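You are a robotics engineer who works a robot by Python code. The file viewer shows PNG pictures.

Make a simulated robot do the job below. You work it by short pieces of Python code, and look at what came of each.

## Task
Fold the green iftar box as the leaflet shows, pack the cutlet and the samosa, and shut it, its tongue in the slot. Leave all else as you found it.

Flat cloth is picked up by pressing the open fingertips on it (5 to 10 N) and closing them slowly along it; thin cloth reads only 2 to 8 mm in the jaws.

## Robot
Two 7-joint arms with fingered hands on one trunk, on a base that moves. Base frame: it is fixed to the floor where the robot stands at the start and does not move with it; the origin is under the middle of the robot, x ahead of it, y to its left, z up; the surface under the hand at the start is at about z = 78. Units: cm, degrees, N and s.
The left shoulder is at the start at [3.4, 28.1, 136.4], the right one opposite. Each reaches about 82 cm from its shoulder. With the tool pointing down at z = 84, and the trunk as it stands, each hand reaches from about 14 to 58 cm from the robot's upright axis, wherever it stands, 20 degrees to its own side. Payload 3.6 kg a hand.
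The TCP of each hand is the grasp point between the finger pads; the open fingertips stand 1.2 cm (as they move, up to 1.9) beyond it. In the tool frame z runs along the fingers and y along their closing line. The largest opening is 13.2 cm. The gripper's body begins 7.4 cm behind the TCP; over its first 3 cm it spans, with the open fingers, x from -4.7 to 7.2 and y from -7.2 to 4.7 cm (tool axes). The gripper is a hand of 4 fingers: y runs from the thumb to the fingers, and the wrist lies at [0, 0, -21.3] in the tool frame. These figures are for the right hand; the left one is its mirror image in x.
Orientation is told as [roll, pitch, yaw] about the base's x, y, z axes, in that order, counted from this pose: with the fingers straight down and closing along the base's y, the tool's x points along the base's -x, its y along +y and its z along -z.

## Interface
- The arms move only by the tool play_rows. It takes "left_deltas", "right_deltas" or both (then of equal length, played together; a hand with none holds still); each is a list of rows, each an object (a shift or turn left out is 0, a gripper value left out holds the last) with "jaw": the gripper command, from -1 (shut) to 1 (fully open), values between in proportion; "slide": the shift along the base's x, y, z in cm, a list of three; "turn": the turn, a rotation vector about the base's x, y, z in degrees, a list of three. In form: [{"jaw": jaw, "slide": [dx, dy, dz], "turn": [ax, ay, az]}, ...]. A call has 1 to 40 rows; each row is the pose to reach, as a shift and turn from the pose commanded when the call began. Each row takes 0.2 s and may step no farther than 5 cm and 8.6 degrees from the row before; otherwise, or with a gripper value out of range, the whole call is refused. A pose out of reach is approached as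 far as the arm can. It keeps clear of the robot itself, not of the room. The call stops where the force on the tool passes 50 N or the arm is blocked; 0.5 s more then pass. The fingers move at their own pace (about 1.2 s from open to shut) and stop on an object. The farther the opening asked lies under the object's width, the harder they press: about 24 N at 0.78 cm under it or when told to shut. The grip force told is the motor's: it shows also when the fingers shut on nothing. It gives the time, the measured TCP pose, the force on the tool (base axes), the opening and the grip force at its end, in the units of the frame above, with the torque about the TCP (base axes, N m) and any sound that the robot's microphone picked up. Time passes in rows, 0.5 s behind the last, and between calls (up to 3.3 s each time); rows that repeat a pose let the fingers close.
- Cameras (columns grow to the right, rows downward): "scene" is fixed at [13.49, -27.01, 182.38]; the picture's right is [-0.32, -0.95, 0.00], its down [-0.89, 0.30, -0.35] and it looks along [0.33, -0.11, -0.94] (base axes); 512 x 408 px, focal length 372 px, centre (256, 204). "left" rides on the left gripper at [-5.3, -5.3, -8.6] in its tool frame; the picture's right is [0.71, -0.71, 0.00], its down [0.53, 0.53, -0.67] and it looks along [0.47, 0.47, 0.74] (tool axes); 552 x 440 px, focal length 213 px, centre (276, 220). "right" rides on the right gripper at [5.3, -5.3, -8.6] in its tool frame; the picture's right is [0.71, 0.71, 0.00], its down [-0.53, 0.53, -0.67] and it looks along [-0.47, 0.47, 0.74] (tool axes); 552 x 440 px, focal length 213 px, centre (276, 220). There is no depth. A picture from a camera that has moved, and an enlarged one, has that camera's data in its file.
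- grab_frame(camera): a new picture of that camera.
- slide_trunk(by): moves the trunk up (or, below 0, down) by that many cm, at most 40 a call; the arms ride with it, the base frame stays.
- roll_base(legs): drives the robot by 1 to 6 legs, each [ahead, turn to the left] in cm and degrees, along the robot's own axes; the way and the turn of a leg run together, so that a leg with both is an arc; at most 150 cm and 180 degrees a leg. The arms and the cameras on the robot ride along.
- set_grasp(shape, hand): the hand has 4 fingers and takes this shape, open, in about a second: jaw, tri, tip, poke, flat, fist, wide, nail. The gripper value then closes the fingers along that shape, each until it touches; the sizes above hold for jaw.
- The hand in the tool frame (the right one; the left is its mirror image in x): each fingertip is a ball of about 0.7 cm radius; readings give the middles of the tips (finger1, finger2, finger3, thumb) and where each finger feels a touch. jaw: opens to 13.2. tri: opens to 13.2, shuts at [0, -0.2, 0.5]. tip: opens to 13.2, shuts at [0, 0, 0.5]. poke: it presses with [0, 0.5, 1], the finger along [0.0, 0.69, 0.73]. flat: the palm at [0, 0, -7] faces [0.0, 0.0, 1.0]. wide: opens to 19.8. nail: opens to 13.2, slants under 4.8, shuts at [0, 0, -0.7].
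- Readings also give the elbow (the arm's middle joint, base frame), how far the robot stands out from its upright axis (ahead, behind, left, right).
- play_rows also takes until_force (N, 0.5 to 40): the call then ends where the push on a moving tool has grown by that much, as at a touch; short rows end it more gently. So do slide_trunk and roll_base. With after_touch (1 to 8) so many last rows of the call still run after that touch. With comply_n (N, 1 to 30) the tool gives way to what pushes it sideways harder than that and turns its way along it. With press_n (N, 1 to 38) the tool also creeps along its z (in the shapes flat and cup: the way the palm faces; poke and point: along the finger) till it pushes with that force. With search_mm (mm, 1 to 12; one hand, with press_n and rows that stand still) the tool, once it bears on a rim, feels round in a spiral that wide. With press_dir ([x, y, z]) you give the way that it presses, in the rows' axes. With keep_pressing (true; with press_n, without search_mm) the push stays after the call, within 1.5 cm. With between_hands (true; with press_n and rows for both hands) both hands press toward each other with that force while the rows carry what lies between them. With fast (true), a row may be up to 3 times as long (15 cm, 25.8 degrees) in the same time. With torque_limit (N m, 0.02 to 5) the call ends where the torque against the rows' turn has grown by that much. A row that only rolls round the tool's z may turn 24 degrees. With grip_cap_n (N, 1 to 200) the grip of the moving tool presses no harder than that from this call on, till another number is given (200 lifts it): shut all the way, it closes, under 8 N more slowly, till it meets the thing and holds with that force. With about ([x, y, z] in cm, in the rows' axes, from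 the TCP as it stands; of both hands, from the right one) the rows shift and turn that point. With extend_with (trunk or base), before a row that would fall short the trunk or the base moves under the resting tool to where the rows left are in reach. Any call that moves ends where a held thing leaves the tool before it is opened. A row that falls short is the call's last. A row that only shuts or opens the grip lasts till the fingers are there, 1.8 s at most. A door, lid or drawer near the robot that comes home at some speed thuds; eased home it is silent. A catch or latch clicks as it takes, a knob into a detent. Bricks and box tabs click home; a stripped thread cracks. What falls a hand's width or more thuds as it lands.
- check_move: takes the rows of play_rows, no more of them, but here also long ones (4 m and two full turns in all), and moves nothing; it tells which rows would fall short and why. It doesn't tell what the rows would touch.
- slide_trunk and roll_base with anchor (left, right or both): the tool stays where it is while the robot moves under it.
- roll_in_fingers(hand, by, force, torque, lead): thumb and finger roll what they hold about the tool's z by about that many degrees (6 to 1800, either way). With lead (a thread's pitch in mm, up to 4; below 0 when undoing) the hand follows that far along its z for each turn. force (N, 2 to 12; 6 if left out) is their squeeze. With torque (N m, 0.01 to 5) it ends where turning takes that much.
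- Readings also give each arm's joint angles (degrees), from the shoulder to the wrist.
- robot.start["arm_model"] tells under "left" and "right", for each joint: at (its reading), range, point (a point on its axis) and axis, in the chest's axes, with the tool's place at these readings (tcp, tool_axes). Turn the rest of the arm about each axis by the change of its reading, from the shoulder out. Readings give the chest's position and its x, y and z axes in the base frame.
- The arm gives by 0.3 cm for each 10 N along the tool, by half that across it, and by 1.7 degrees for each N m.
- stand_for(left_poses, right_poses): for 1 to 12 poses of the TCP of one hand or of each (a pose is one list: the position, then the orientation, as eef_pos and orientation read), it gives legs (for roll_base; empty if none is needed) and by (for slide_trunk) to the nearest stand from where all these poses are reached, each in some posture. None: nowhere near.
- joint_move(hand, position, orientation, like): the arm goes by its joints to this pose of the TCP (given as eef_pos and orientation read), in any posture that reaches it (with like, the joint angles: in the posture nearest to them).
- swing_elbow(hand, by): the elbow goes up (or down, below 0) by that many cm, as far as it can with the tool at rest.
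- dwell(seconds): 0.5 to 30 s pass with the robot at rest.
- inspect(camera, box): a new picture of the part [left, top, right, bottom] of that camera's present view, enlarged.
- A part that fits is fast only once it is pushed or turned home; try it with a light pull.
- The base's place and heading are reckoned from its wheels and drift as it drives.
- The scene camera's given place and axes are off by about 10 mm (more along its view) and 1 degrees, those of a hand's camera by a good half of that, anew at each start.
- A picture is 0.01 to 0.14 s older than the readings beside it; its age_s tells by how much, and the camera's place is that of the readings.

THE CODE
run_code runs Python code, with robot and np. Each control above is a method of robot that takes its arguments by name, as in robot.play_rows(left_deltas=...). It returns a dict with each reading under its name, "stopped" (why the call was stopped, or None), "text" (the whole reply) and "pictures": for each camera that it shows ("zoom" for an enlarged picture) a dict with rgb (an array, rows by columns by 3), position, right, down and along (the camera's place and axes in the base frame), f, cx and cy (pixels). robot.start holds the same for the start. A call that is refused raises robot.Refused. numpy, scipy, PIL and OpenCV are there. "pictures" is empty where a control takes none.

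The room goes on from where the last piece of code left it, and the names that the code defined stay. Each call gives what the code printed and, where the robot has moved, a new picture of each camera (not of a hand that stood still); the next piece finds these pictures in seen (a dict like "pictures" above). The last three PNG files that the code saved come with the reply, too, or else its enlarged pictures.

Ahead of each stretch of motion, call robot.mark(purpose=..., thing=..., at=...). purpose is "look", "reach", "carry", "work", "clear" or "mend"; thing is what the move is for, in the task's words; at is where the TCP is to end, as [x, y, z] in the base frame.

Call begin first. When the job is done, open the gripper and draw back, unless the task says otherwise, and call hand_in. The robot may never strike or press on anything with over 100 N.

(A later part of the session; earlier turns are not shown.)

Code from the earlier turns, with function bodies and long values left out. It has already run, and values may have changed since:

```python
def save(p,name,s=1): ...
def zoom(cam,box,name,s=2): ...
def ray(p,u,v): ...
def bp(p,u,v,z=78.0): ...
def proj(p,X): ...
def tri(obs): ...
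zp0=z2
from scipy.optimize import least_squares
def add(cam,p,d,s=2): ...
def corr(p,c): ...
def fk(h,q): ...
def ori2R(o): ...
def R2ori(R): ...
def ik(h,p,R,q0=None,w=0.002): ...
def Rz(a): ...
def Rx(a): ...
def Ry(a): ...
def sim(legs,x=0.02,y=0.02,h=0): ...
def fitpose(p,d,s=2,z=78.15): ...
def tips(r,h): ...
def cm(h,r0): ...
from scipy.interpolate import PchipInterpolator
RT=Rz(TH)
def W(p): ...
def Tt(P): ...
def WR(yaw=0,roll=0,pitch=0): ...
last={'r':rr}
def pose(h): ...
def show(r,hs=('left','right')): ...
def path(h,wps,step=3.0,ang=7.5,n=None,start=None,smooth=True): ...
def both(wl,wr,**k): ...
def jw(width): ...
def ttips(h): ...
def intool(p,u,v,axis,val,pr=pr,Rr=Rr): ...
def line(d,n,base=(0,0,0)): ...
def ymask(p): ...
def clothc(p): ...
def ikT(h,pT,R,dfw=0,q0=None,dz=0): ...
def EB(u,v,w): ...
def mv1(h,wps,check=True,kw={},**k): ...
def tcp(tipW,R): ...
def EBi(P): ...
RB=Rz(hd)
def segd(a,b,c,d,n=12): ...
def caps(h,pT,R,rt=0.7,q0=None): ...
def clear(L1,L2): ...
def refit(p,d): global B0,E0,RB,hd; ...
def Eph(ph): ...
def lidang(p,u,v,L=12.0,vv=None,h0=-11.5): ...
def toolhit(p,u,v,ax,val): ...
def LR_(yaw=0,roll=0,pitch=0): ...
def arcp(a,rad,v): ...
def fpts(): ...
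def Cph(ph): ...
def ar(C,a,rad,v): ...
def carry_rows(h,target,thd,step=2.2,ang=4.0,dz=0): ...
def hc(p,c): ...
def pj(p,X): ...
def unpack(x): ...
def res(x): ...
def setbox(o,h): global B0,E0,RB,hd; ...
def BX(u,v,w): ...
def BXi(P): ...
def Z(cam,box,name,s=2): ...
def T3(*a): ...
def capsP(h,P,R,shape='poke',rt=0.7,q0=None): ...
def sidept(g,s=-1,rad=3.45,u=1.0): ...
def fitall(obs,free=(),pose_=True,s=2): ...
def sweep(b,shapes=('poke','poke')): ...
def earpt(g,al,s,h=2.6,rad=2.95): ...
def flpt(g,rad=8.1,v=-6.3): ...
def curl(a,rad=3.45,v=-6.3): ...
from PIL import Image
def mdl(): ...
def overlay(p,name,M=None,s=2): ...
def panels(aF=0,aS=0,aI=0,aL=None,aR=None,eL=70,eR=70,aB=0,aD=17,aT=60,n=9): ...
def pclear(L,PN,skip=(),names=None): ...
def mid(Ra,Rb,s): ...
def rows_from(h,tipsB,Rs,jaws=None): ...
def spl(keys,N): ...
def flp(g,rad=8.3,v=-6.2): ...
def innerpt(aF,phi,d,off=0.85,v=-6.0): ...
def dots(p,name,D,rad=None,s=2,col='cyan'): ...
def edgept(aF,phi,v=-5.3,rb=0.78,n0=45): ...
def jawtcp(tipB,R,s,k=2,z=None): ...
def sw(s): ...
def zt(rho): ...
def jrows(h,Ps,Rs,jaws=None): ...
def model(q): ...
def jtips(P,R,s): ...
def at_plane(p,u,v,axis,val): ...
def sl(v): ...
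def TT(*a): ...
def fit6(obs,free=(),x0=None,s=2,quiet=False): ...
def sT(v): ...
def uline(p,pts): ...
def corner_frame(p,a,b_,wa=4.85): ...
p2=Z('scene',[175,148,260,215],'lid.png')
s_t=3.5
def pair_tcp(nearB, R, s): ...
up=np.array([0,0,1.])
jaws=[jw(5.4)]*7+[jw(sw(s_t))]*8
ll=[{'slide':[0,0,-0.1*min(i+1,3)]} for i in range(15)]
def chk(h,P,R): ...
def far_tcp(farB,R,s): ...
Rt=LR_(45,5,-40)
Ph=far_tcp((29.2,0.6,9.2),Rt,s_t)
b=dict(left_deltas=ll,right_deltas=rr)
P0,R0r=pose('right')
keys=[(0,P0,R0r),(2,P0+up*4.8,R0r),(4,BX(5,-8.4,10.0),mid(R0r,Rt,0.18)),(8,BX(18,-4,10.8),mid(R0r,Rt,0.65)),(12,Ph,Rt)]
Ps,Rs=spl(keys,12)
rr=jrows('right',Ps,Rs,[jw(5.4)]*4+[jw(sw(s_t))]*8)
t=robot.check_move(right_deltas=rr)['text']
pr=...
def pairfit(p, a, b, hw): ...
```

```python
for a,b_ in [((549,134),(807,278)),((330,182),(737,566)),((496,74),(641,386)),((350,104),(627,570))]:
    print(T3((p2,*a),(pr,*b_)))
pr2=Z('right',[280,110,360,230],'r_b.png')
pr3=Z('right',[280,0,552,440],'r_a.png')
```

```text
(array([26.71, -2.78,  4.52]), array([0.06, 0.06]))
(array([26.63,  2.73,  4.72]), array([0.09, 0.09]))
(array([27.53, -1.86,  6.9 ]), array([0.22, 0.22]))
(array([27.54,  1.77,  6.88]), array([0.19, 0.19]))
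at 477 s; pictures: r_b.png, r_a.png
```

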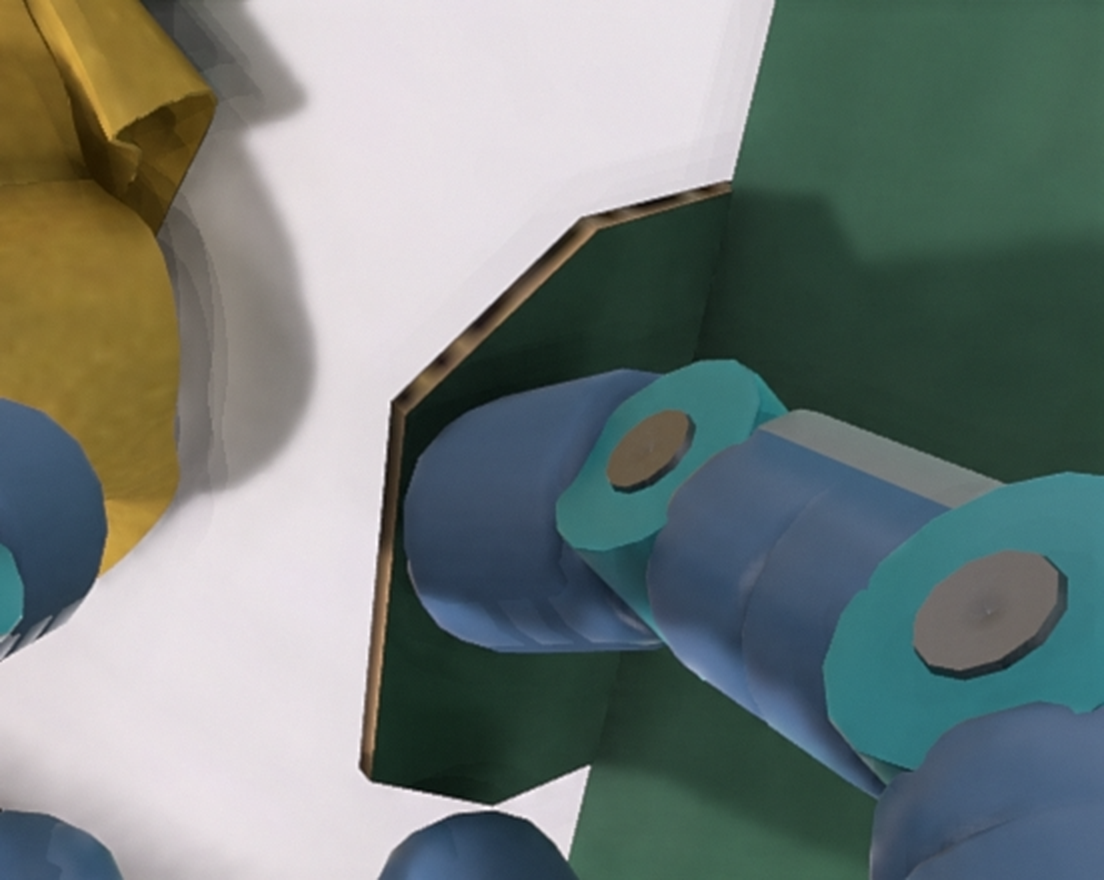

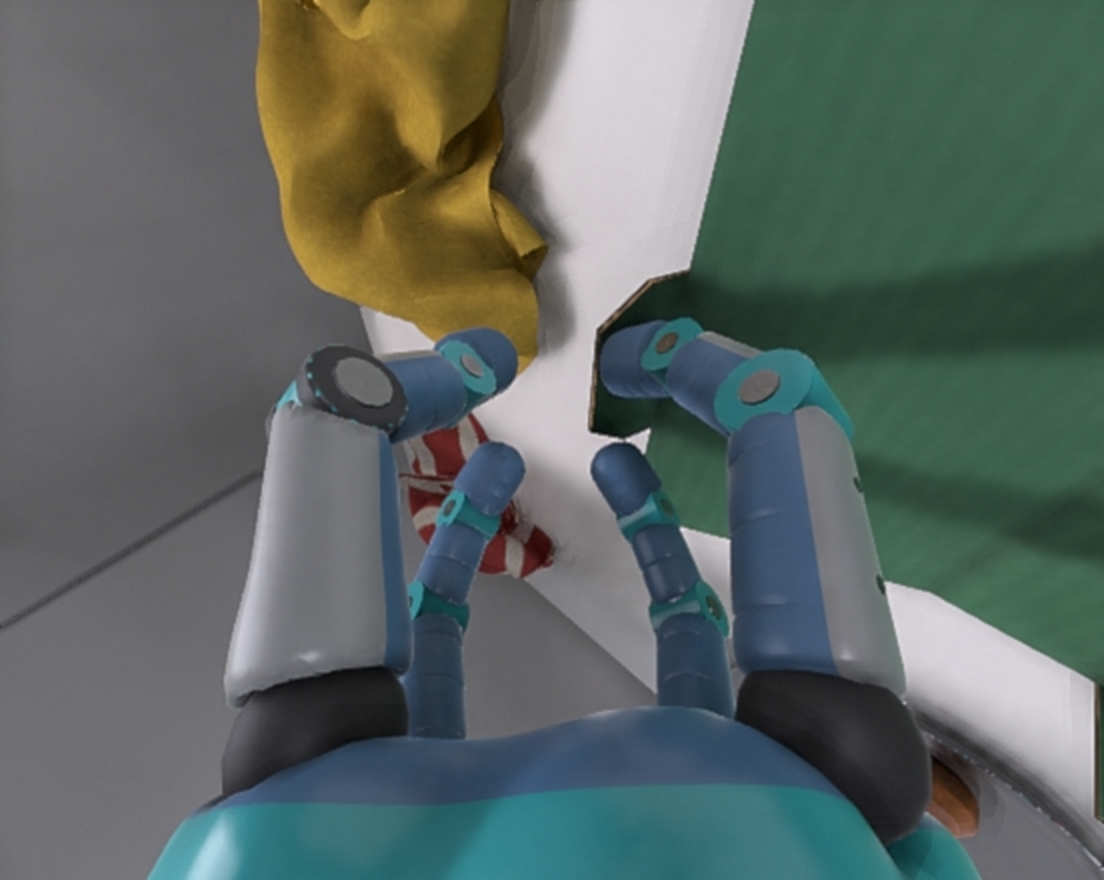

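```python
CR=np.array([16.2,0.08]);LL=11.5
def lidpt(al,x,y):
    a=np.radians(al);d=np.array([np.cos(a),np.sin(a)]);n=np.array([-d[1],d[0]]);return CR+d*(LL+x)+n*y
def far3(uw,R,s,v=0.4):
    rho=s/np.sqrt(2);P=BX(uw[0],0,uw[1])-R@np.array([0,-rho,0.5]);q=BXi(P);return BX(q[0],v,q[2])
K=np.array([[0,23.7,4.24,2.89,-40,5,3.5],[2,22,2.95,1.85,-39,5,3.5],[5,14,1.2,1.9,-33,6,3.3],[8,5,-0.2,2.0,-30,7,2.6],[11,0,-1.15,2.0,-25.5,7,2.6]])
X=PchipInterpolator(K[:,0],K[:,1:])(np.arange(1,12))
Rs=[LR_(45,x[4],x[3]) for x in X];Ps=[far3(lidpt(*x[:3]),R,x[5]) for x,R in zip(X,Rs)]
for P,R,x in zip(Ps,Rs,X): print(jtips(P,R,x[5])[[0,3]].tolist(),lidpt(x[0],0,0).round(1))
jaws=[None]*3+[jw(sw(2.6))]*8
jaws=[None]*4+[jw(sw(3.1))]+[jw(sw(2.6))]*6
rr=jrows('right',Ps,Rs,jaws)
t=robot.check_move(right_deltas=rr)['text']; print(t[:200])
if 'short' not in t:
    robot.mark(purpose='work',thing='tongue of the green iftar box, creased over',at=[float(x) for x in Ps[-1]])
    r=robot.play_rows(right_deltas=rr); show(r); print(np.round([BXi(t) for t in tips(r,'right')],2))
    pr=Z('right',[200,110,370,260],'r_full.png')
```

```text
[[26.5, -1.3, 5.8], [29.2, -1.3, 8.0]] [26.8  4.6]
[[26.2, -1.3, 5.0], [28.9, -1.3, 7.2]] [26.9  4.4]
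[[25.8, -1.3, 4.5], [28.6, -1.3, 6.6]] [27.  4.]
[[25.5, -1.2, 3.8], [28.3, -1.2, 5.8]] [27.2  3.5]
[[25.3, -1.2, 3.2], [28.1, -1.2, 5.0]] [27.4  2.9]
[[25.2, -1.1, 2.7], [27.8, -1.1, 4.3]] [27.5  2.3]
[[25.2, -0.9, 2.2], [27.5, -0.9, 3.6]] [27.6  1.6]
[[25.0, -0.8, 1.8], [27.3, -0.8, 3.1]] [27.7  1.1]
[[24.7, -0.8, 1.4], [27.0, -0.8, 2.6]] [27.7  0.7]
[[24.5, -0.8, 1.1], [26.8, -0.8, 2.3]] [27.7  0.3]
[[24.2, -0.8, 1.0], [26.6, -0.8, 2.1]] [27.7  0.1]
every row is in reach
right fingertips at the last pose, as now bent (base frame): [[64.6, -32.4, 78.8], [64.7, -29.1, 79.2], [67.8, -29.4, 80.6], [67.6, -32.7, 80.2]]
t 478.9 stopped: stopped in row 7 (right hand): the held thing left the tool; the commanded pose is now the measured one
  left T [3.86 4.86 6.09] ori [-5.5, -13.3, -141.4] F [-0.36 -0.27  3.  ] w 0.02 g 24.2 q [ 51.  23. -61.  94.  70. -93.  30.]
  right T [30.45  2.52  4.32] ori [-20.2, -26.4, 45.8] F [ 1.54  0.48 -0.2 ] w 2.37 g 10.4 q [ 68.  -0. -70.  36.  44. -48. -80.]
  > right_touch: [[0.37, -0.06, 0.02], [-0.08, 0.28, -0.01], [-0.58, 0.37, 0.2], [0.39, -0.79, 0.16]]
  > right joints allow a turn about the tool's z of: [190.0, -100.0]
  > stopped in row 7 (right hand): the held thing left the tool; the commanded pose is now the measured one
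[[25.73 -0.26  3.87]
 [25.63  0.75  3.98]
 [26.66  0.86  4.61]
 [26.86 -0.56  4.58]]
at 479 s; pictures: scene, right, r_full.png
```

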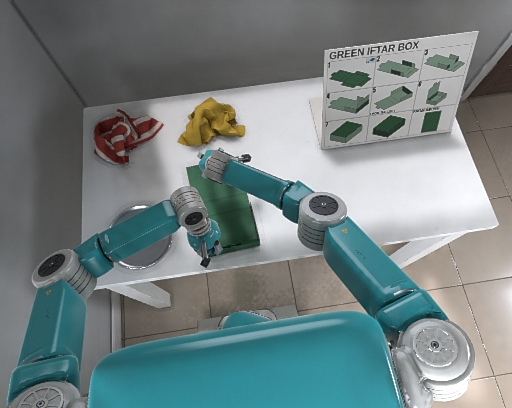

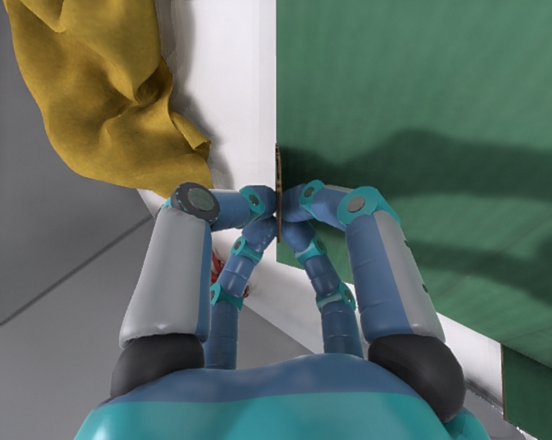

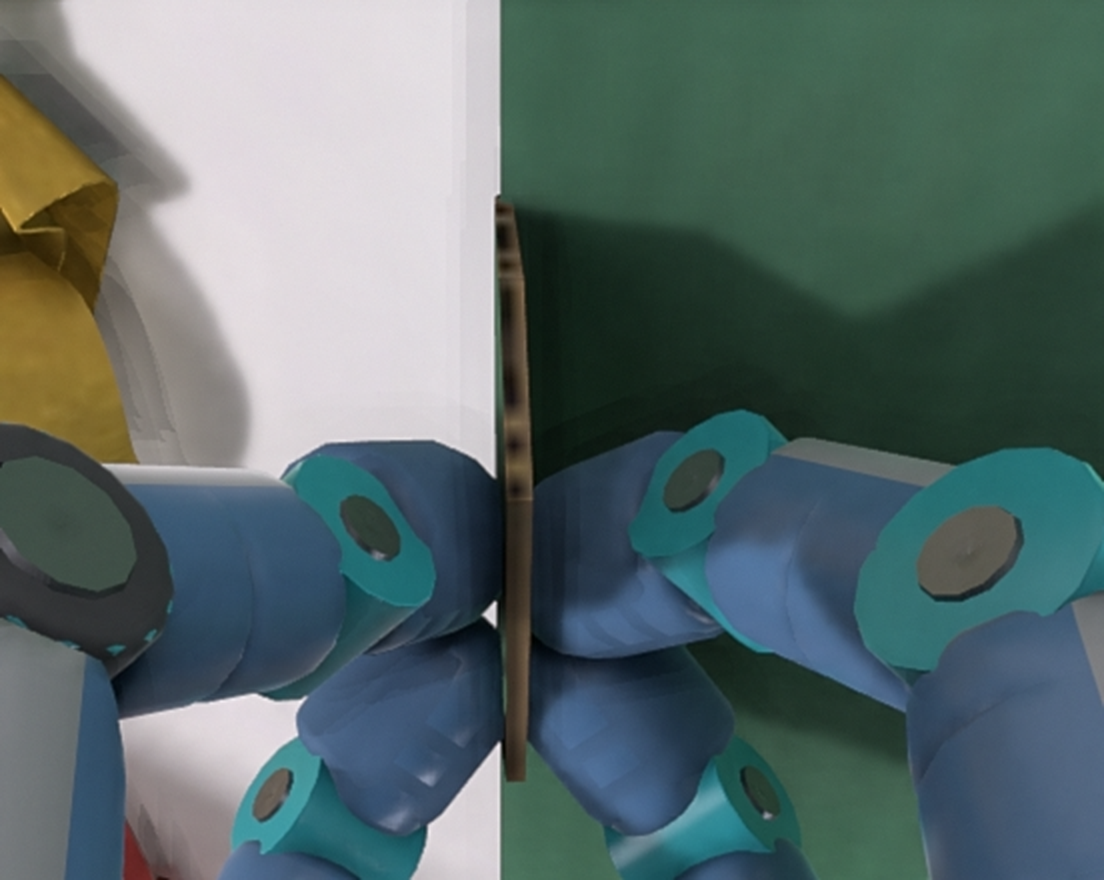

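```python
h=at_plane(pr,505,197,1,-2.8);tp=pairfit(pr,(520,497),(515,779),1.85)[0]
print(h,tp,np.linalg.norm((tp-h)[[0,2]]),np.degrees(np.arctan2(tp[2]-h[2],tp[0]-h[0])),np.degrees(np.arctan2(h[2]-.08,h[0]-16.2)),np.hypot(h[2]-.08,h[0]-16.2))
P,R=pose('right');print(BXi(P),(RT@RB).T@R[:,2])
pr3=Z('right',[0,0,552,440],'r_a.png')
```

```text
[27.3  -2.8   2.61] [25.82  0.03  4.8 ] 2.6431988196123273 124.05079169697073 12.839957416411213 11.384678300241955
[26.16  0.23  4.32] [ 0.53  0.11 -0.84]
at 479 s; pictures: r_a.png
```

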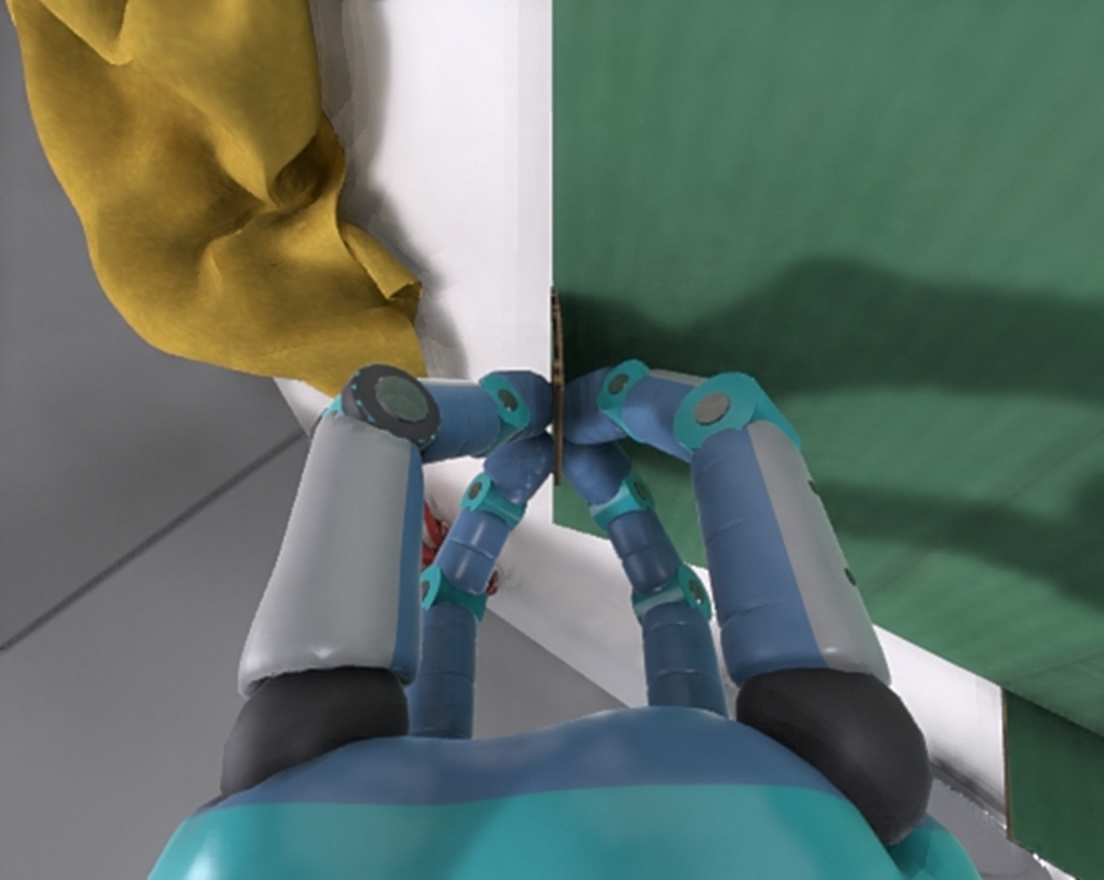

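```python
def Hpt(be,ga):
    b_,a_=np.radians(be),np.radians(be+ga)
    return np.array([11.5+4.7*np.cos(b_)+11.385*np.cos(a_),0.08+4.7*np.sin(b_)+11.385*np.sin(a_)])
RBW=RT@RB
P0,R0r=pose('right');H0=BX(27.3,0,2.61)
def handle(be,ga,fold):
    d=be+ga+fold-124.05   # extra turn about the box's v axis (tongue tips toward the robot)
    Rr=RBW@Ry(-d)@RBW.T; H=Hpt(be,ga)
    return BX(H[0],0,H[1])+Rr@(P0-H0),Rr@R0r
K=np.array([[0,0,12.84,111.2],[2,3,20,101],[6,30,23,77],[10,66,22,53],[14,86,20,44]])
X=PchipInterpolator(K[:,0],K[:,1:])(np.arange(1,15))
PR=[handle(*x) for x in X];Ps=[p for p,_ in PR];Rs=[q for _,q in PR]
rr=jrows('right',Ps,Rs)
PL,RL=pose('left');tl=tips(last['r'],'left');piv=(tl[1]+tl[2])/2
Pl=[];Rl=[]
for i in range(14):
    a=-15*min(1,max(0,(i-1)/9));Rr=RBW@Rx(a)@RBW.T
    Pl.append(piv+Rr@(PL-piv)-up*0.2*min(i+1,2));Rl.append(Rr@RL)
ll=jrows('left',Pl,Rl)
b=dict(left_deltas=ll,right_deltas=rr)
t=robot.check_move(**b)['text'];print(t);print(sweep(b,('jaw','jaw')))
print([round(np.linalg.norm(Ps[i]-Ps[i-1]),1) for i in range(1,14)],BXi(Ps[-1]),BXi(piv))
print(pclear(capsP('left',Pl[-1],Rl[-1],'jaw')[0],panels(aB=86,aD=20,aT=44),names=('lid','tongue')))
```

```text
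every row is in reach
left fingertips at the last pose, as now bent (base frame): [[40.6, -24.4, 83.3], [41.3, -24.4, 83.1], [41.5, -23.8, 82.8], [40.9, -23.7, 83.1]]
right fingertips at the last pose, as now bent (base frame): [[47.6, -29.8, 94.2], [47.6, -28.7, 94.3], [48.3, -28.7, 95.3], [48.4, -30.1, 95.3]]
(np.float64(1.2), 'wrist', 'f11')
[np.float64(1.1), np.float64(1.4), np.float64(2.0), np.float64(2.4), np.float64(2.3), np.float64(2.4), np.float64(2.7), np.float64(2.6), np.float64(2.1), np.float64(1.7), np.float64(1.5), np.float64(1.2), np.float64(0.9)] [ 6.91  0.23 16.75] [0.04 4.74 5.39]
[(np.float64(1.29), 'wrist', 'lid'), (np.float64(2.67), 'wrist', 'tongue')]
at 479 s; pictures: scene
```

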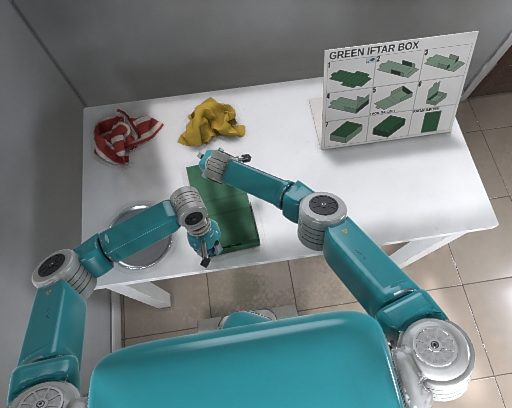

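```python
K=np.array([[0,0,12.84,111.2],[2,3,20,101],[6,30,23,77],[10,64,22,55],[14,83,19,46]])
X=PchipInterpolator(K[:,0],K[:,1:])(np.arange(1,15))
PR=[handle(*x) for x in X];Ps=[p for p,_ in PR];Rs=[q for _,q in PR]
rr=jrows('right',Ps,Rs)
b=dict(left_deltas=ll,right_deltas=rr);print(sweep(b,('jaw','jaw')))
robot.mark(purpose='work',thing='back wall and lid of the green iftar box, folded up',at=[float(x) for x in Ps[-1]])
r=robot.play_rows(**b);show(r);print(np.round([BXi(t) for t in tips(r,'right')],2))
ps=Z('scene',[165,150,300,265],'s_a.png')
```

```text
(np.float64(1.3), 'wrist', 'f11')
t 480.1 stopped: stopped in row 4 (right hand): the held thing left the tool; the commanded pose is now the measured one
  left T [3.88 4.87 6.09] ori [-5.7, -13.4, -141.3] F [-0.67 -0.22  3.2 ] w 0.02 g 24.2 q [ 51.  23. -61.  94.  70. -93.  30.]
  right T [29.76  2.51  6.39] ori [-20.4, -26.4, 45.9] F [-0.59 -0.11  0.2 ] w 2.3 g 0.1 q [ 68.   4. -70.  47.  42. -54. -76.]
  > left joints allow a turn about the tool's z of: [200.0, -150.0]
  > right joints allow a turn about the tool's z of: [190.0, -110.0]
  > stopped in row 4 (right hand): the held thing left the tool; the commanded pose is now the measured one
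[[24.72 -0.92  5.18]
 [24.58  1.61  5.38]
 [26.83  1.62  6.8 ]
 [26.95 -0.95  6.56]]
at 480 s; pictures: scene, right, s_a.png
```

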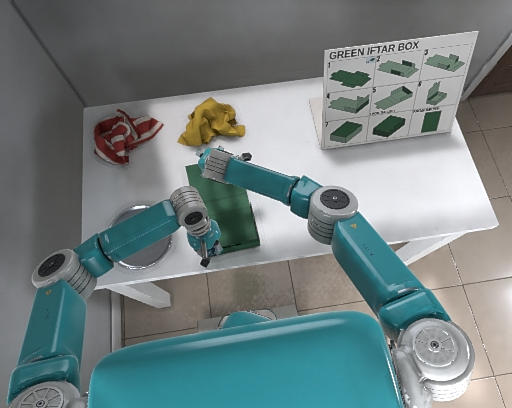

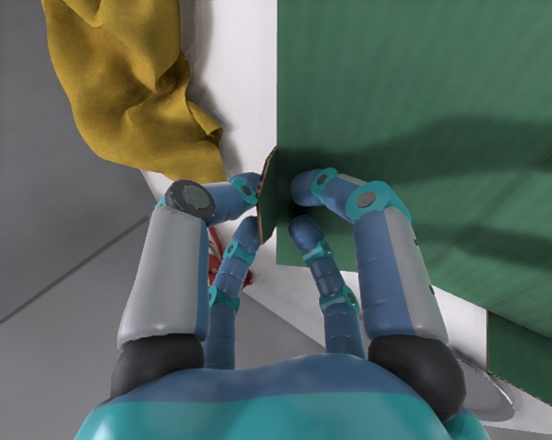

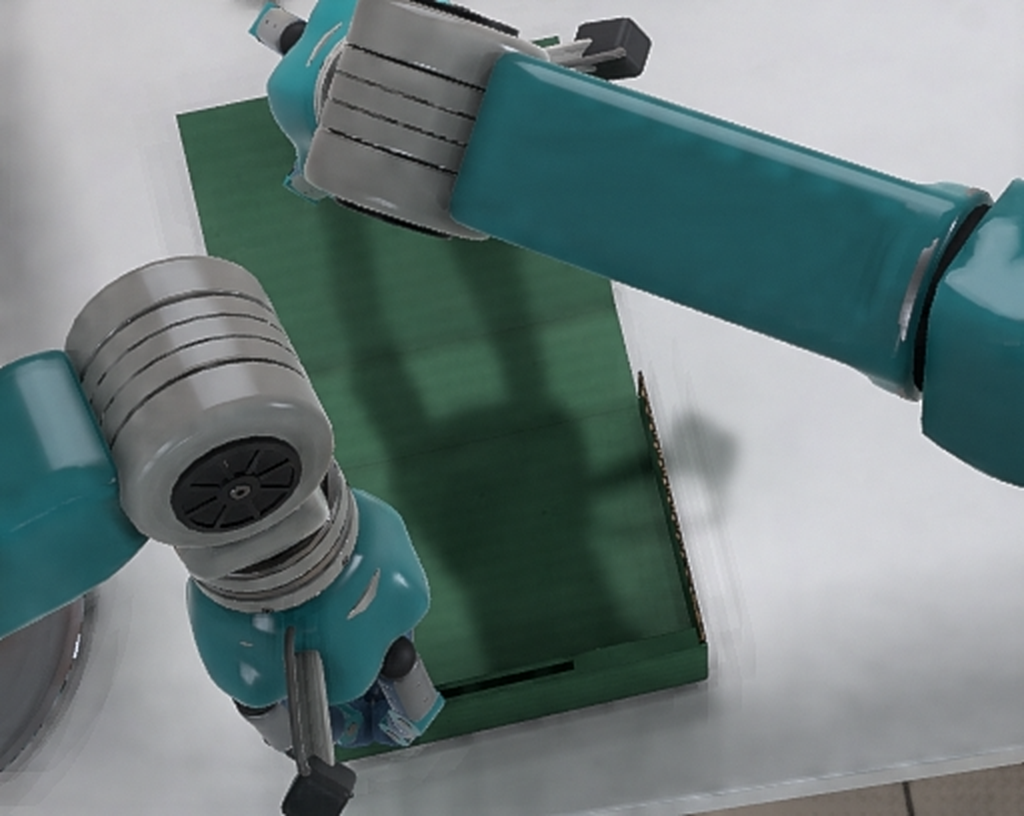

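```python
robot.mark(purpose='reach',thing='tongue of the green iftar box, as a handle',at=[float(x) for x in pose('right')[0]])
r=robot.play_rows(right_deltas=[{'jaw':-1}],grip_cap_n=12);show(r);print(np.round([BXi(t) for t in tips(r,'right')],2))
pr=Z('right',[200,110,370,260],'r_full.png')
```

```text
t 480.9 stopped: None
  left T [3.87 4.87 6.09] ori [-5.7, -13.4, -141.3] F [-0.19  0.47  2.6 ] w 0.02 g 23.7 q [ 51.  23. -61.  94.  70. -93.  30.]
  right T [29.8   2.51  6.44] ori [-20.5, -26.5, 45.9] F [ 0.45 -0.22  0.  ] w 1.3 g 0.2 q [ 68.   4. -70.  46.  42. -54. -76.]
  > left_mean force: [-0.06, 0.74, 2.78]
  > right_mean force: [0.64, 0.43, 0.34]
  > right_touch: [-, -, [-0.9, 0.41, 0.56], -]
  > right joints allow a turn about the tool's z of: [190.0, -110.0]
[[25.09 -0.44  5.59]
 [25.22  1.17  5.57]
 [26.54  1.27  6.49]
 [26.67 -0.72  6.45]]
at 482 s; pictures: scene, right, r_full.png
```

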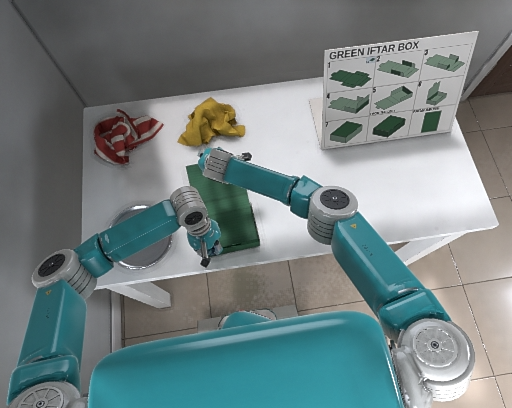

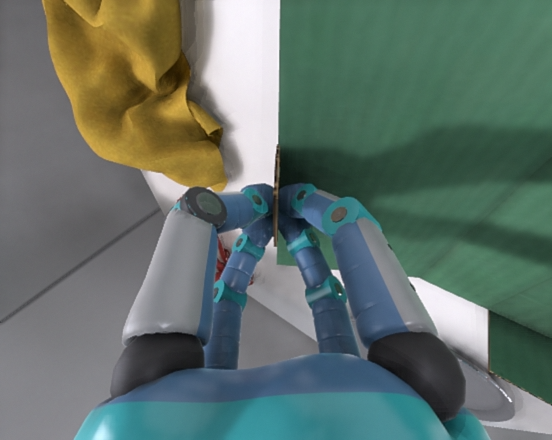

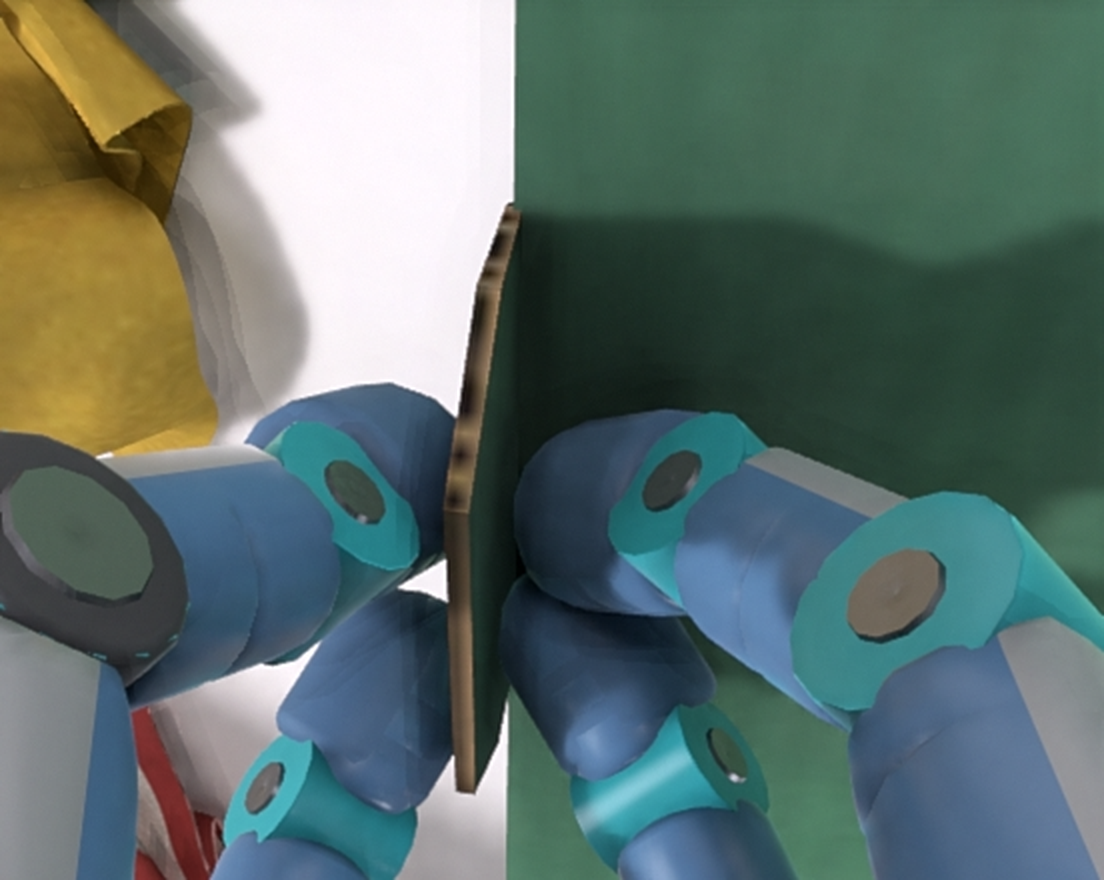

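```python
PL,RL=pose('left')
robot.mark(purpose='work',thing='green iftar box held down, tongue gripped',at=[float(x) for x in PL])
r=robot.play_rows(left_deltas=[{'slide':[0,0,-0.2]},{'slide':[0,0,-0.4]}],right_deltas=[{'jaw':-1}]*2);show(r);print(np.round([BXi(t) for t in tips(r,'right')],2))
pr=Z('right',[200,110,370,260],'r_full.png')
```

```text
t 482.5 stopped: None
  left T [3.91 4.86 6.05] ori [-5.5, -13.2, -141.3] F [ 1.32  2.78 12.5 ] w 0.02 g 24.7 q [ 51.  23. -61.  94.  70. -93.  30.]
  right T [29.69  2.51  6.6 ] ori [-20.5, -26.4, 45.9] F [-0.23 -0.96  0.4 ] w 0.77 g 8.5 q [ 68.   4. -70.  46.  42. -54. -76.]
  > right_touch: [-, [0.14, 0.17, 0.56], [-0.7, 0.23, 0.38], [0.28, -0.7, 0.32]]
  > left joints allow a turn about the tool's z of: [200.0, -160.0]
  > right joints allow a turn about the tool's z of: [190.0, -110.0]
[[25.28 -0.1   5.82]
 [25.4   0.76  5.88]
 [26.2   0.98  6.58]
 [26.19 -0.38  6.66]]
at 483 s; pictures: scene, r_full.png
```

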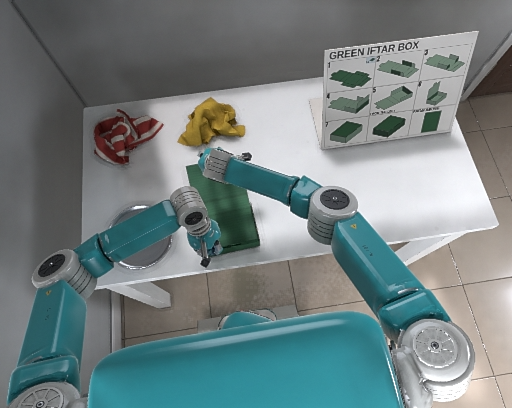

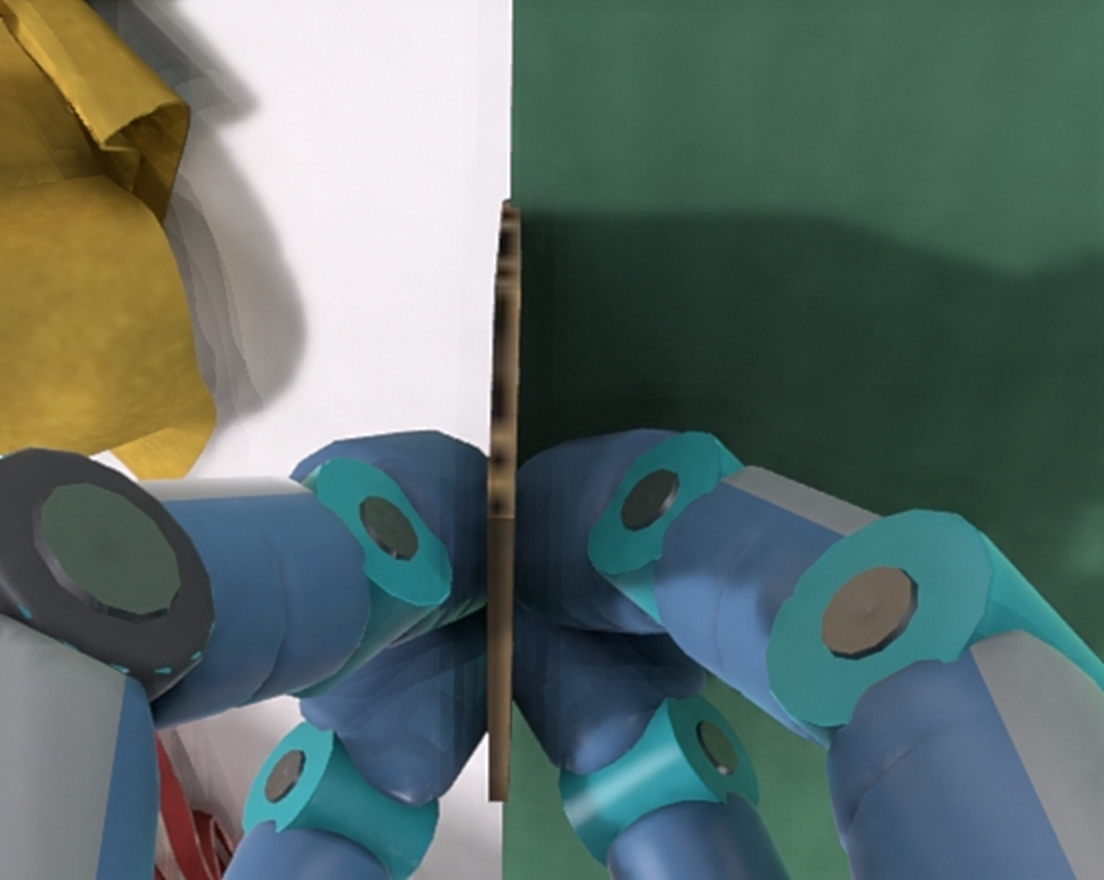

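```python
h=at_plane(pr,510,203,1,-2.8);tp=pairfit(pr,(501,517),(497,800),1.85)[0]
psi0=np.degrees(np.arctan2(tp[2]-h[2],tp[0]-h[0]));al0=np.degrees(np.arctan2(h[2]-.08,h[0]-16.2))
print(h,tp,psi0,al0,np.hypot(h[2]-.08,h[0]-16.2))
P0,R0r=pose('right');Hq=Hpt(0,al0);H0=BX(Hq[0],0,Hq[1])
def handle(be,ga,fold):
    d=be+ga+fold-psi0
    Rr=RBW@Ry(-d)@RBW.T; H=Hpt(be,ga)
    return BX(H[0],0,H[1])+Rr@(P0-H0),Rr@R0r
K=np.array([[0,0,al0,psi0-al0],[4,24,23,81],[8,60,22,58],[12,83,19,46]])
X=PchipInterpolator(K[:,0],K[:,1:])(np.arange(1,13))
PR=[handle(*x) for x in X];Ps=[p for p,_ in PR];Rs=[q for _,q in PR]
rr=jrows('right',Ps,Rs)
PL,RL=pose('left');tl=tips(last['r'],'left');piv=(tl[1]+tl[2])/2
Pl=[];Rl=[]
for i in range(12):
    a=-15*min(1,(i+1)/9);Rr=RBW@Rx(a)@RBW.T
    Pl.append(piv+Rr@(PL-piv));Rl.append(Rr@RL)
ll=jrows('left',Pl,Rl)
b=dict(left_deltas=ll,right_deltas=rr)
t=robot.check_move(**b)['text'];print(t[:60]);print(sweep(b,('jaw','jaw')))
if 'short' not in t and abs(al0-24)<4:
    robot.mark(purpose='work',thing='back wall and lid of the green iftar box, folded up',at=[float(x) for x in Ps[-1]])
    r=robot.play_rows(**b);show(r);print(np.round([BXi(t) for t in tips(r,'right')],2))
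    ps=Z('scene',[165,150,300,265],'s_a.png')
```

```text
[26.7  -2.8   4.74] [25.13 -0.18  7.43] 120.26967861915512 23.932104084631987 11.48762812768589
every row is in reach
left fingertips at the last pose, as n
(np.float64(1.18), 'wrist', 'f11')
t 485.4 stopped: None
  left T [3.9  5.03 6.03] ori [6.2, -23.3, -145.2] F [-3.01  0.87 12.  ] w 0.02 g 23.8 q [ 44.  29. -56.  99.  72. -82.  21.]
  right T [12.06  1.1  16.93] ori [-49.0, -41.0, 62.2] F [ 0.12 -1.2  -0.7 ] w 0.74 g 12.4 q [ 61.  19. -83. 114.  -1. -94. -38.]
  > right_touch: [-, [0.02, 0.21, 0.45], [-0.64, 0.25, 0.51], [0.31, -0.62, 0.34]]
  > left joints allow a turn about the tool's z of: [190.0, -170.0]
  > right joints allow a turn about the tool's z of: [160.0, -150.0]
[[ 8.01 -0.03 16.26]
 [ 7.97  0.72 16.4 ]
 [ 8.28  1.1  17.35]
 [ 8.42 -0.22 17.32]]
at 485 s; pictures: scene, right, left, s_a.png
```

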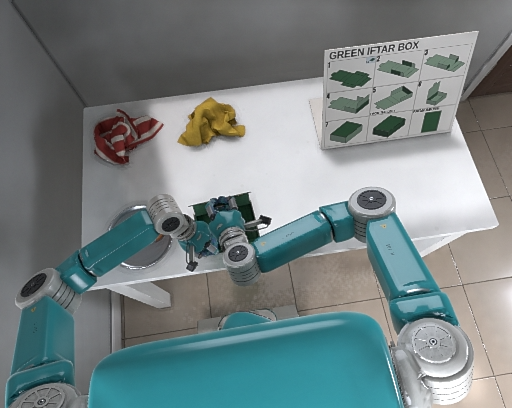

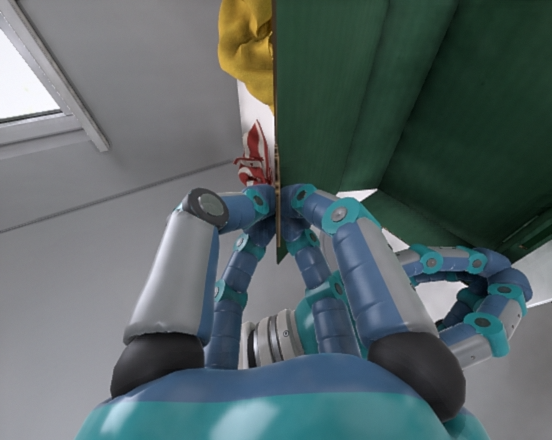

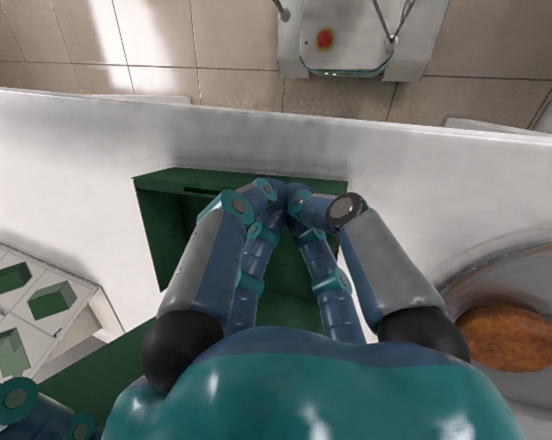

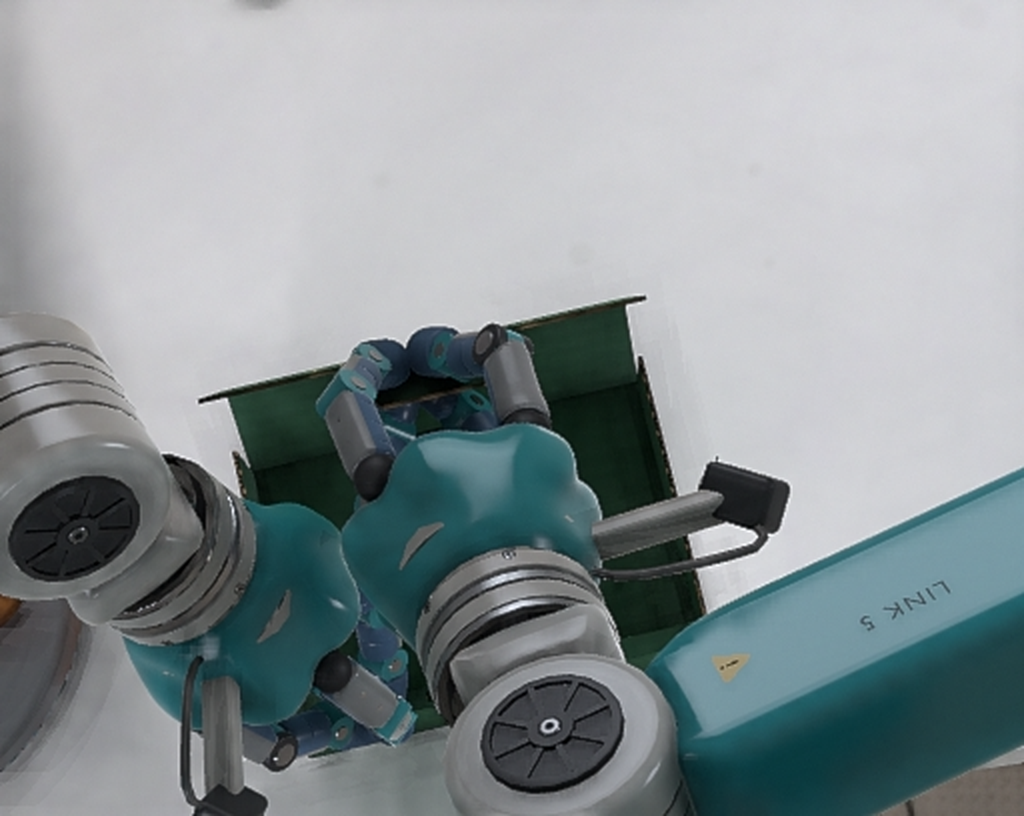

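```python
pl2=Z('left',[400,240,552,420],'food.png')
pr=Z('right',[300,130,440,260],'r_full.png')
p0s=robot.start['pictures']['scene']
im=Image.fromarray(p0s['rgb']).crop((100,195,190,280)).resize((900,850),Image.BICUBIC);im.save('s0.png')
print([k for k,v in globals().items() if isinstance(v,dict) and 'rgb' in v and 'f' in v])
```

```text
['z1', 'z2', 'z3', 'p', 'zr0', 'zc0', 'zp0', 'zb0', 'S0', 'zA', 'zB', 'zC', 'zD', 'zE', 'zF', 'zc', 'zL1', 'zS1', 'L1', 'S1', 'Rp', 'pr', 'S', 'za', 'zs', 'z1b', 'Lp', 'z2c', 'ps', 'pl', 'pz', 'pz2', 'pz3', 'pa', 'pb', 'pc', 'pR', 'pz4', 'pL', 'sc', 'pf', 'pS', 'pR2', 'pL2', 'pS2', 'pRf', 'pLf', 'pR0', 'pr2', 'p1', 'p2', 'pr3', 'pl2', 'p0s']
at 485 s; pictures: food.png, r_full.png, s0.png
```

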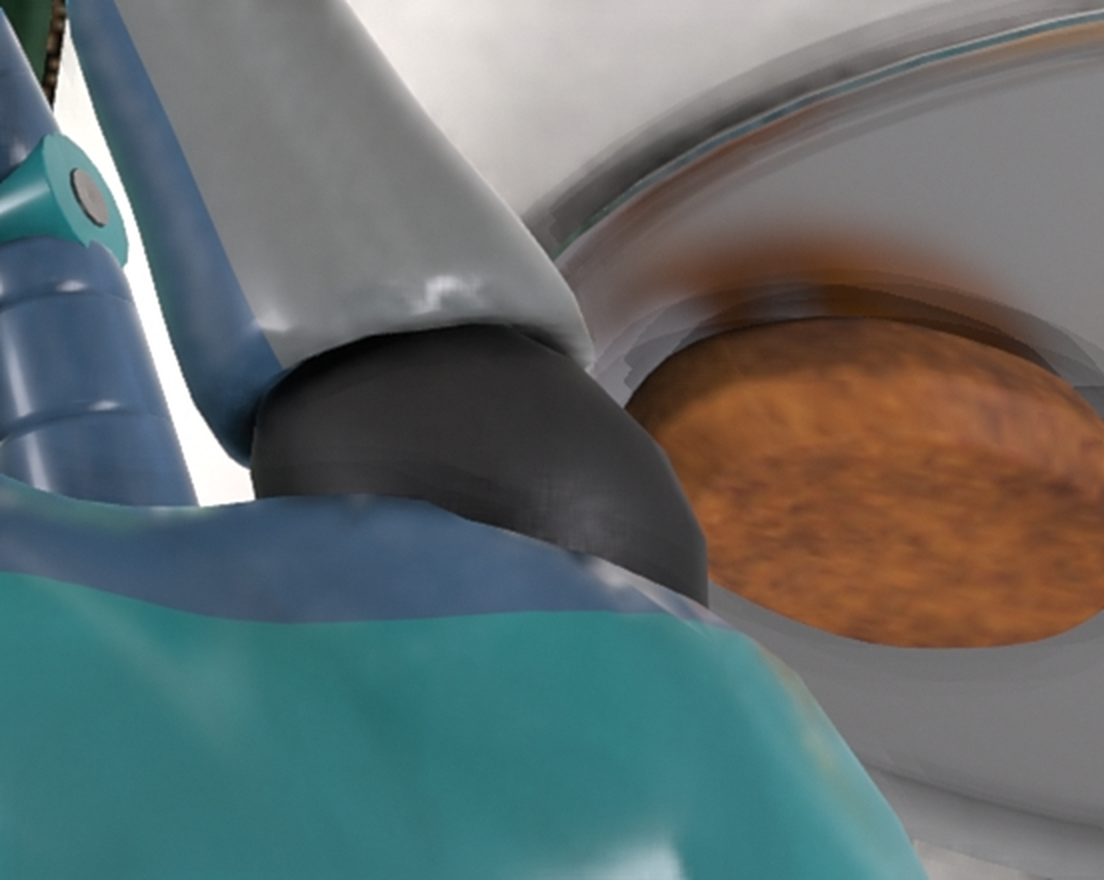

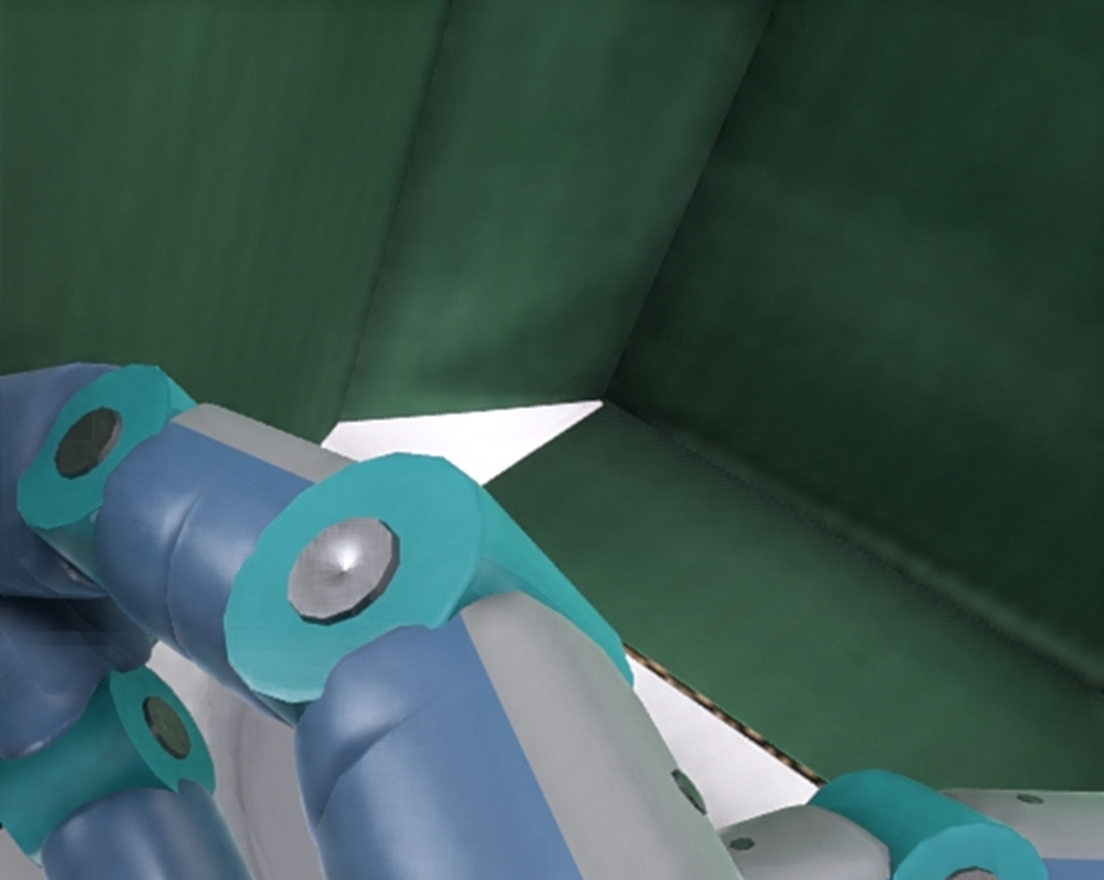

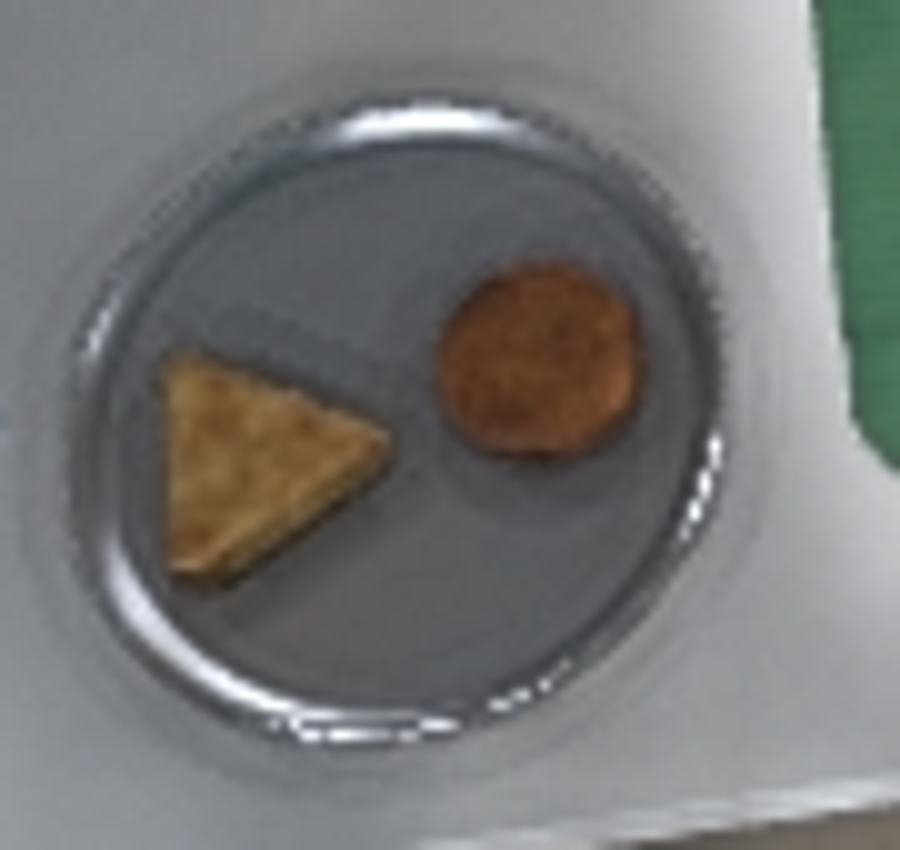

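```python
a=at_plane(pr,604,401,1,8.25);b_=at_plane(pr,337,423,1,8.25);print(a,b_,np.degrees(np.arctan2(b_[2]-a[2],b_[0]-a[0])),np.linalg.norm(a-b_))
save(zp0,'zp0.png',2)
print({k:zp0[k] for k in zp0 if k!='rgb'})
```

```text
[11.72  8.25  1.63] [13.61  8.25  5.91] 66.17428454484059 4.678728459742026
{'position': array([ 13.49, -27.01, 182.38]), 'right': array([-0.32, -0.95,  0.  ]), 'down': array([-0.89,  0.3 , -0.35]), 'along': array([ 0.33, -0.11, -0.94]), 'f': 1898.0, 'cx': 822.1, 'cy': 45.9, 'age_s': 0.058}
at 485 s; pictures: zp0.png
```

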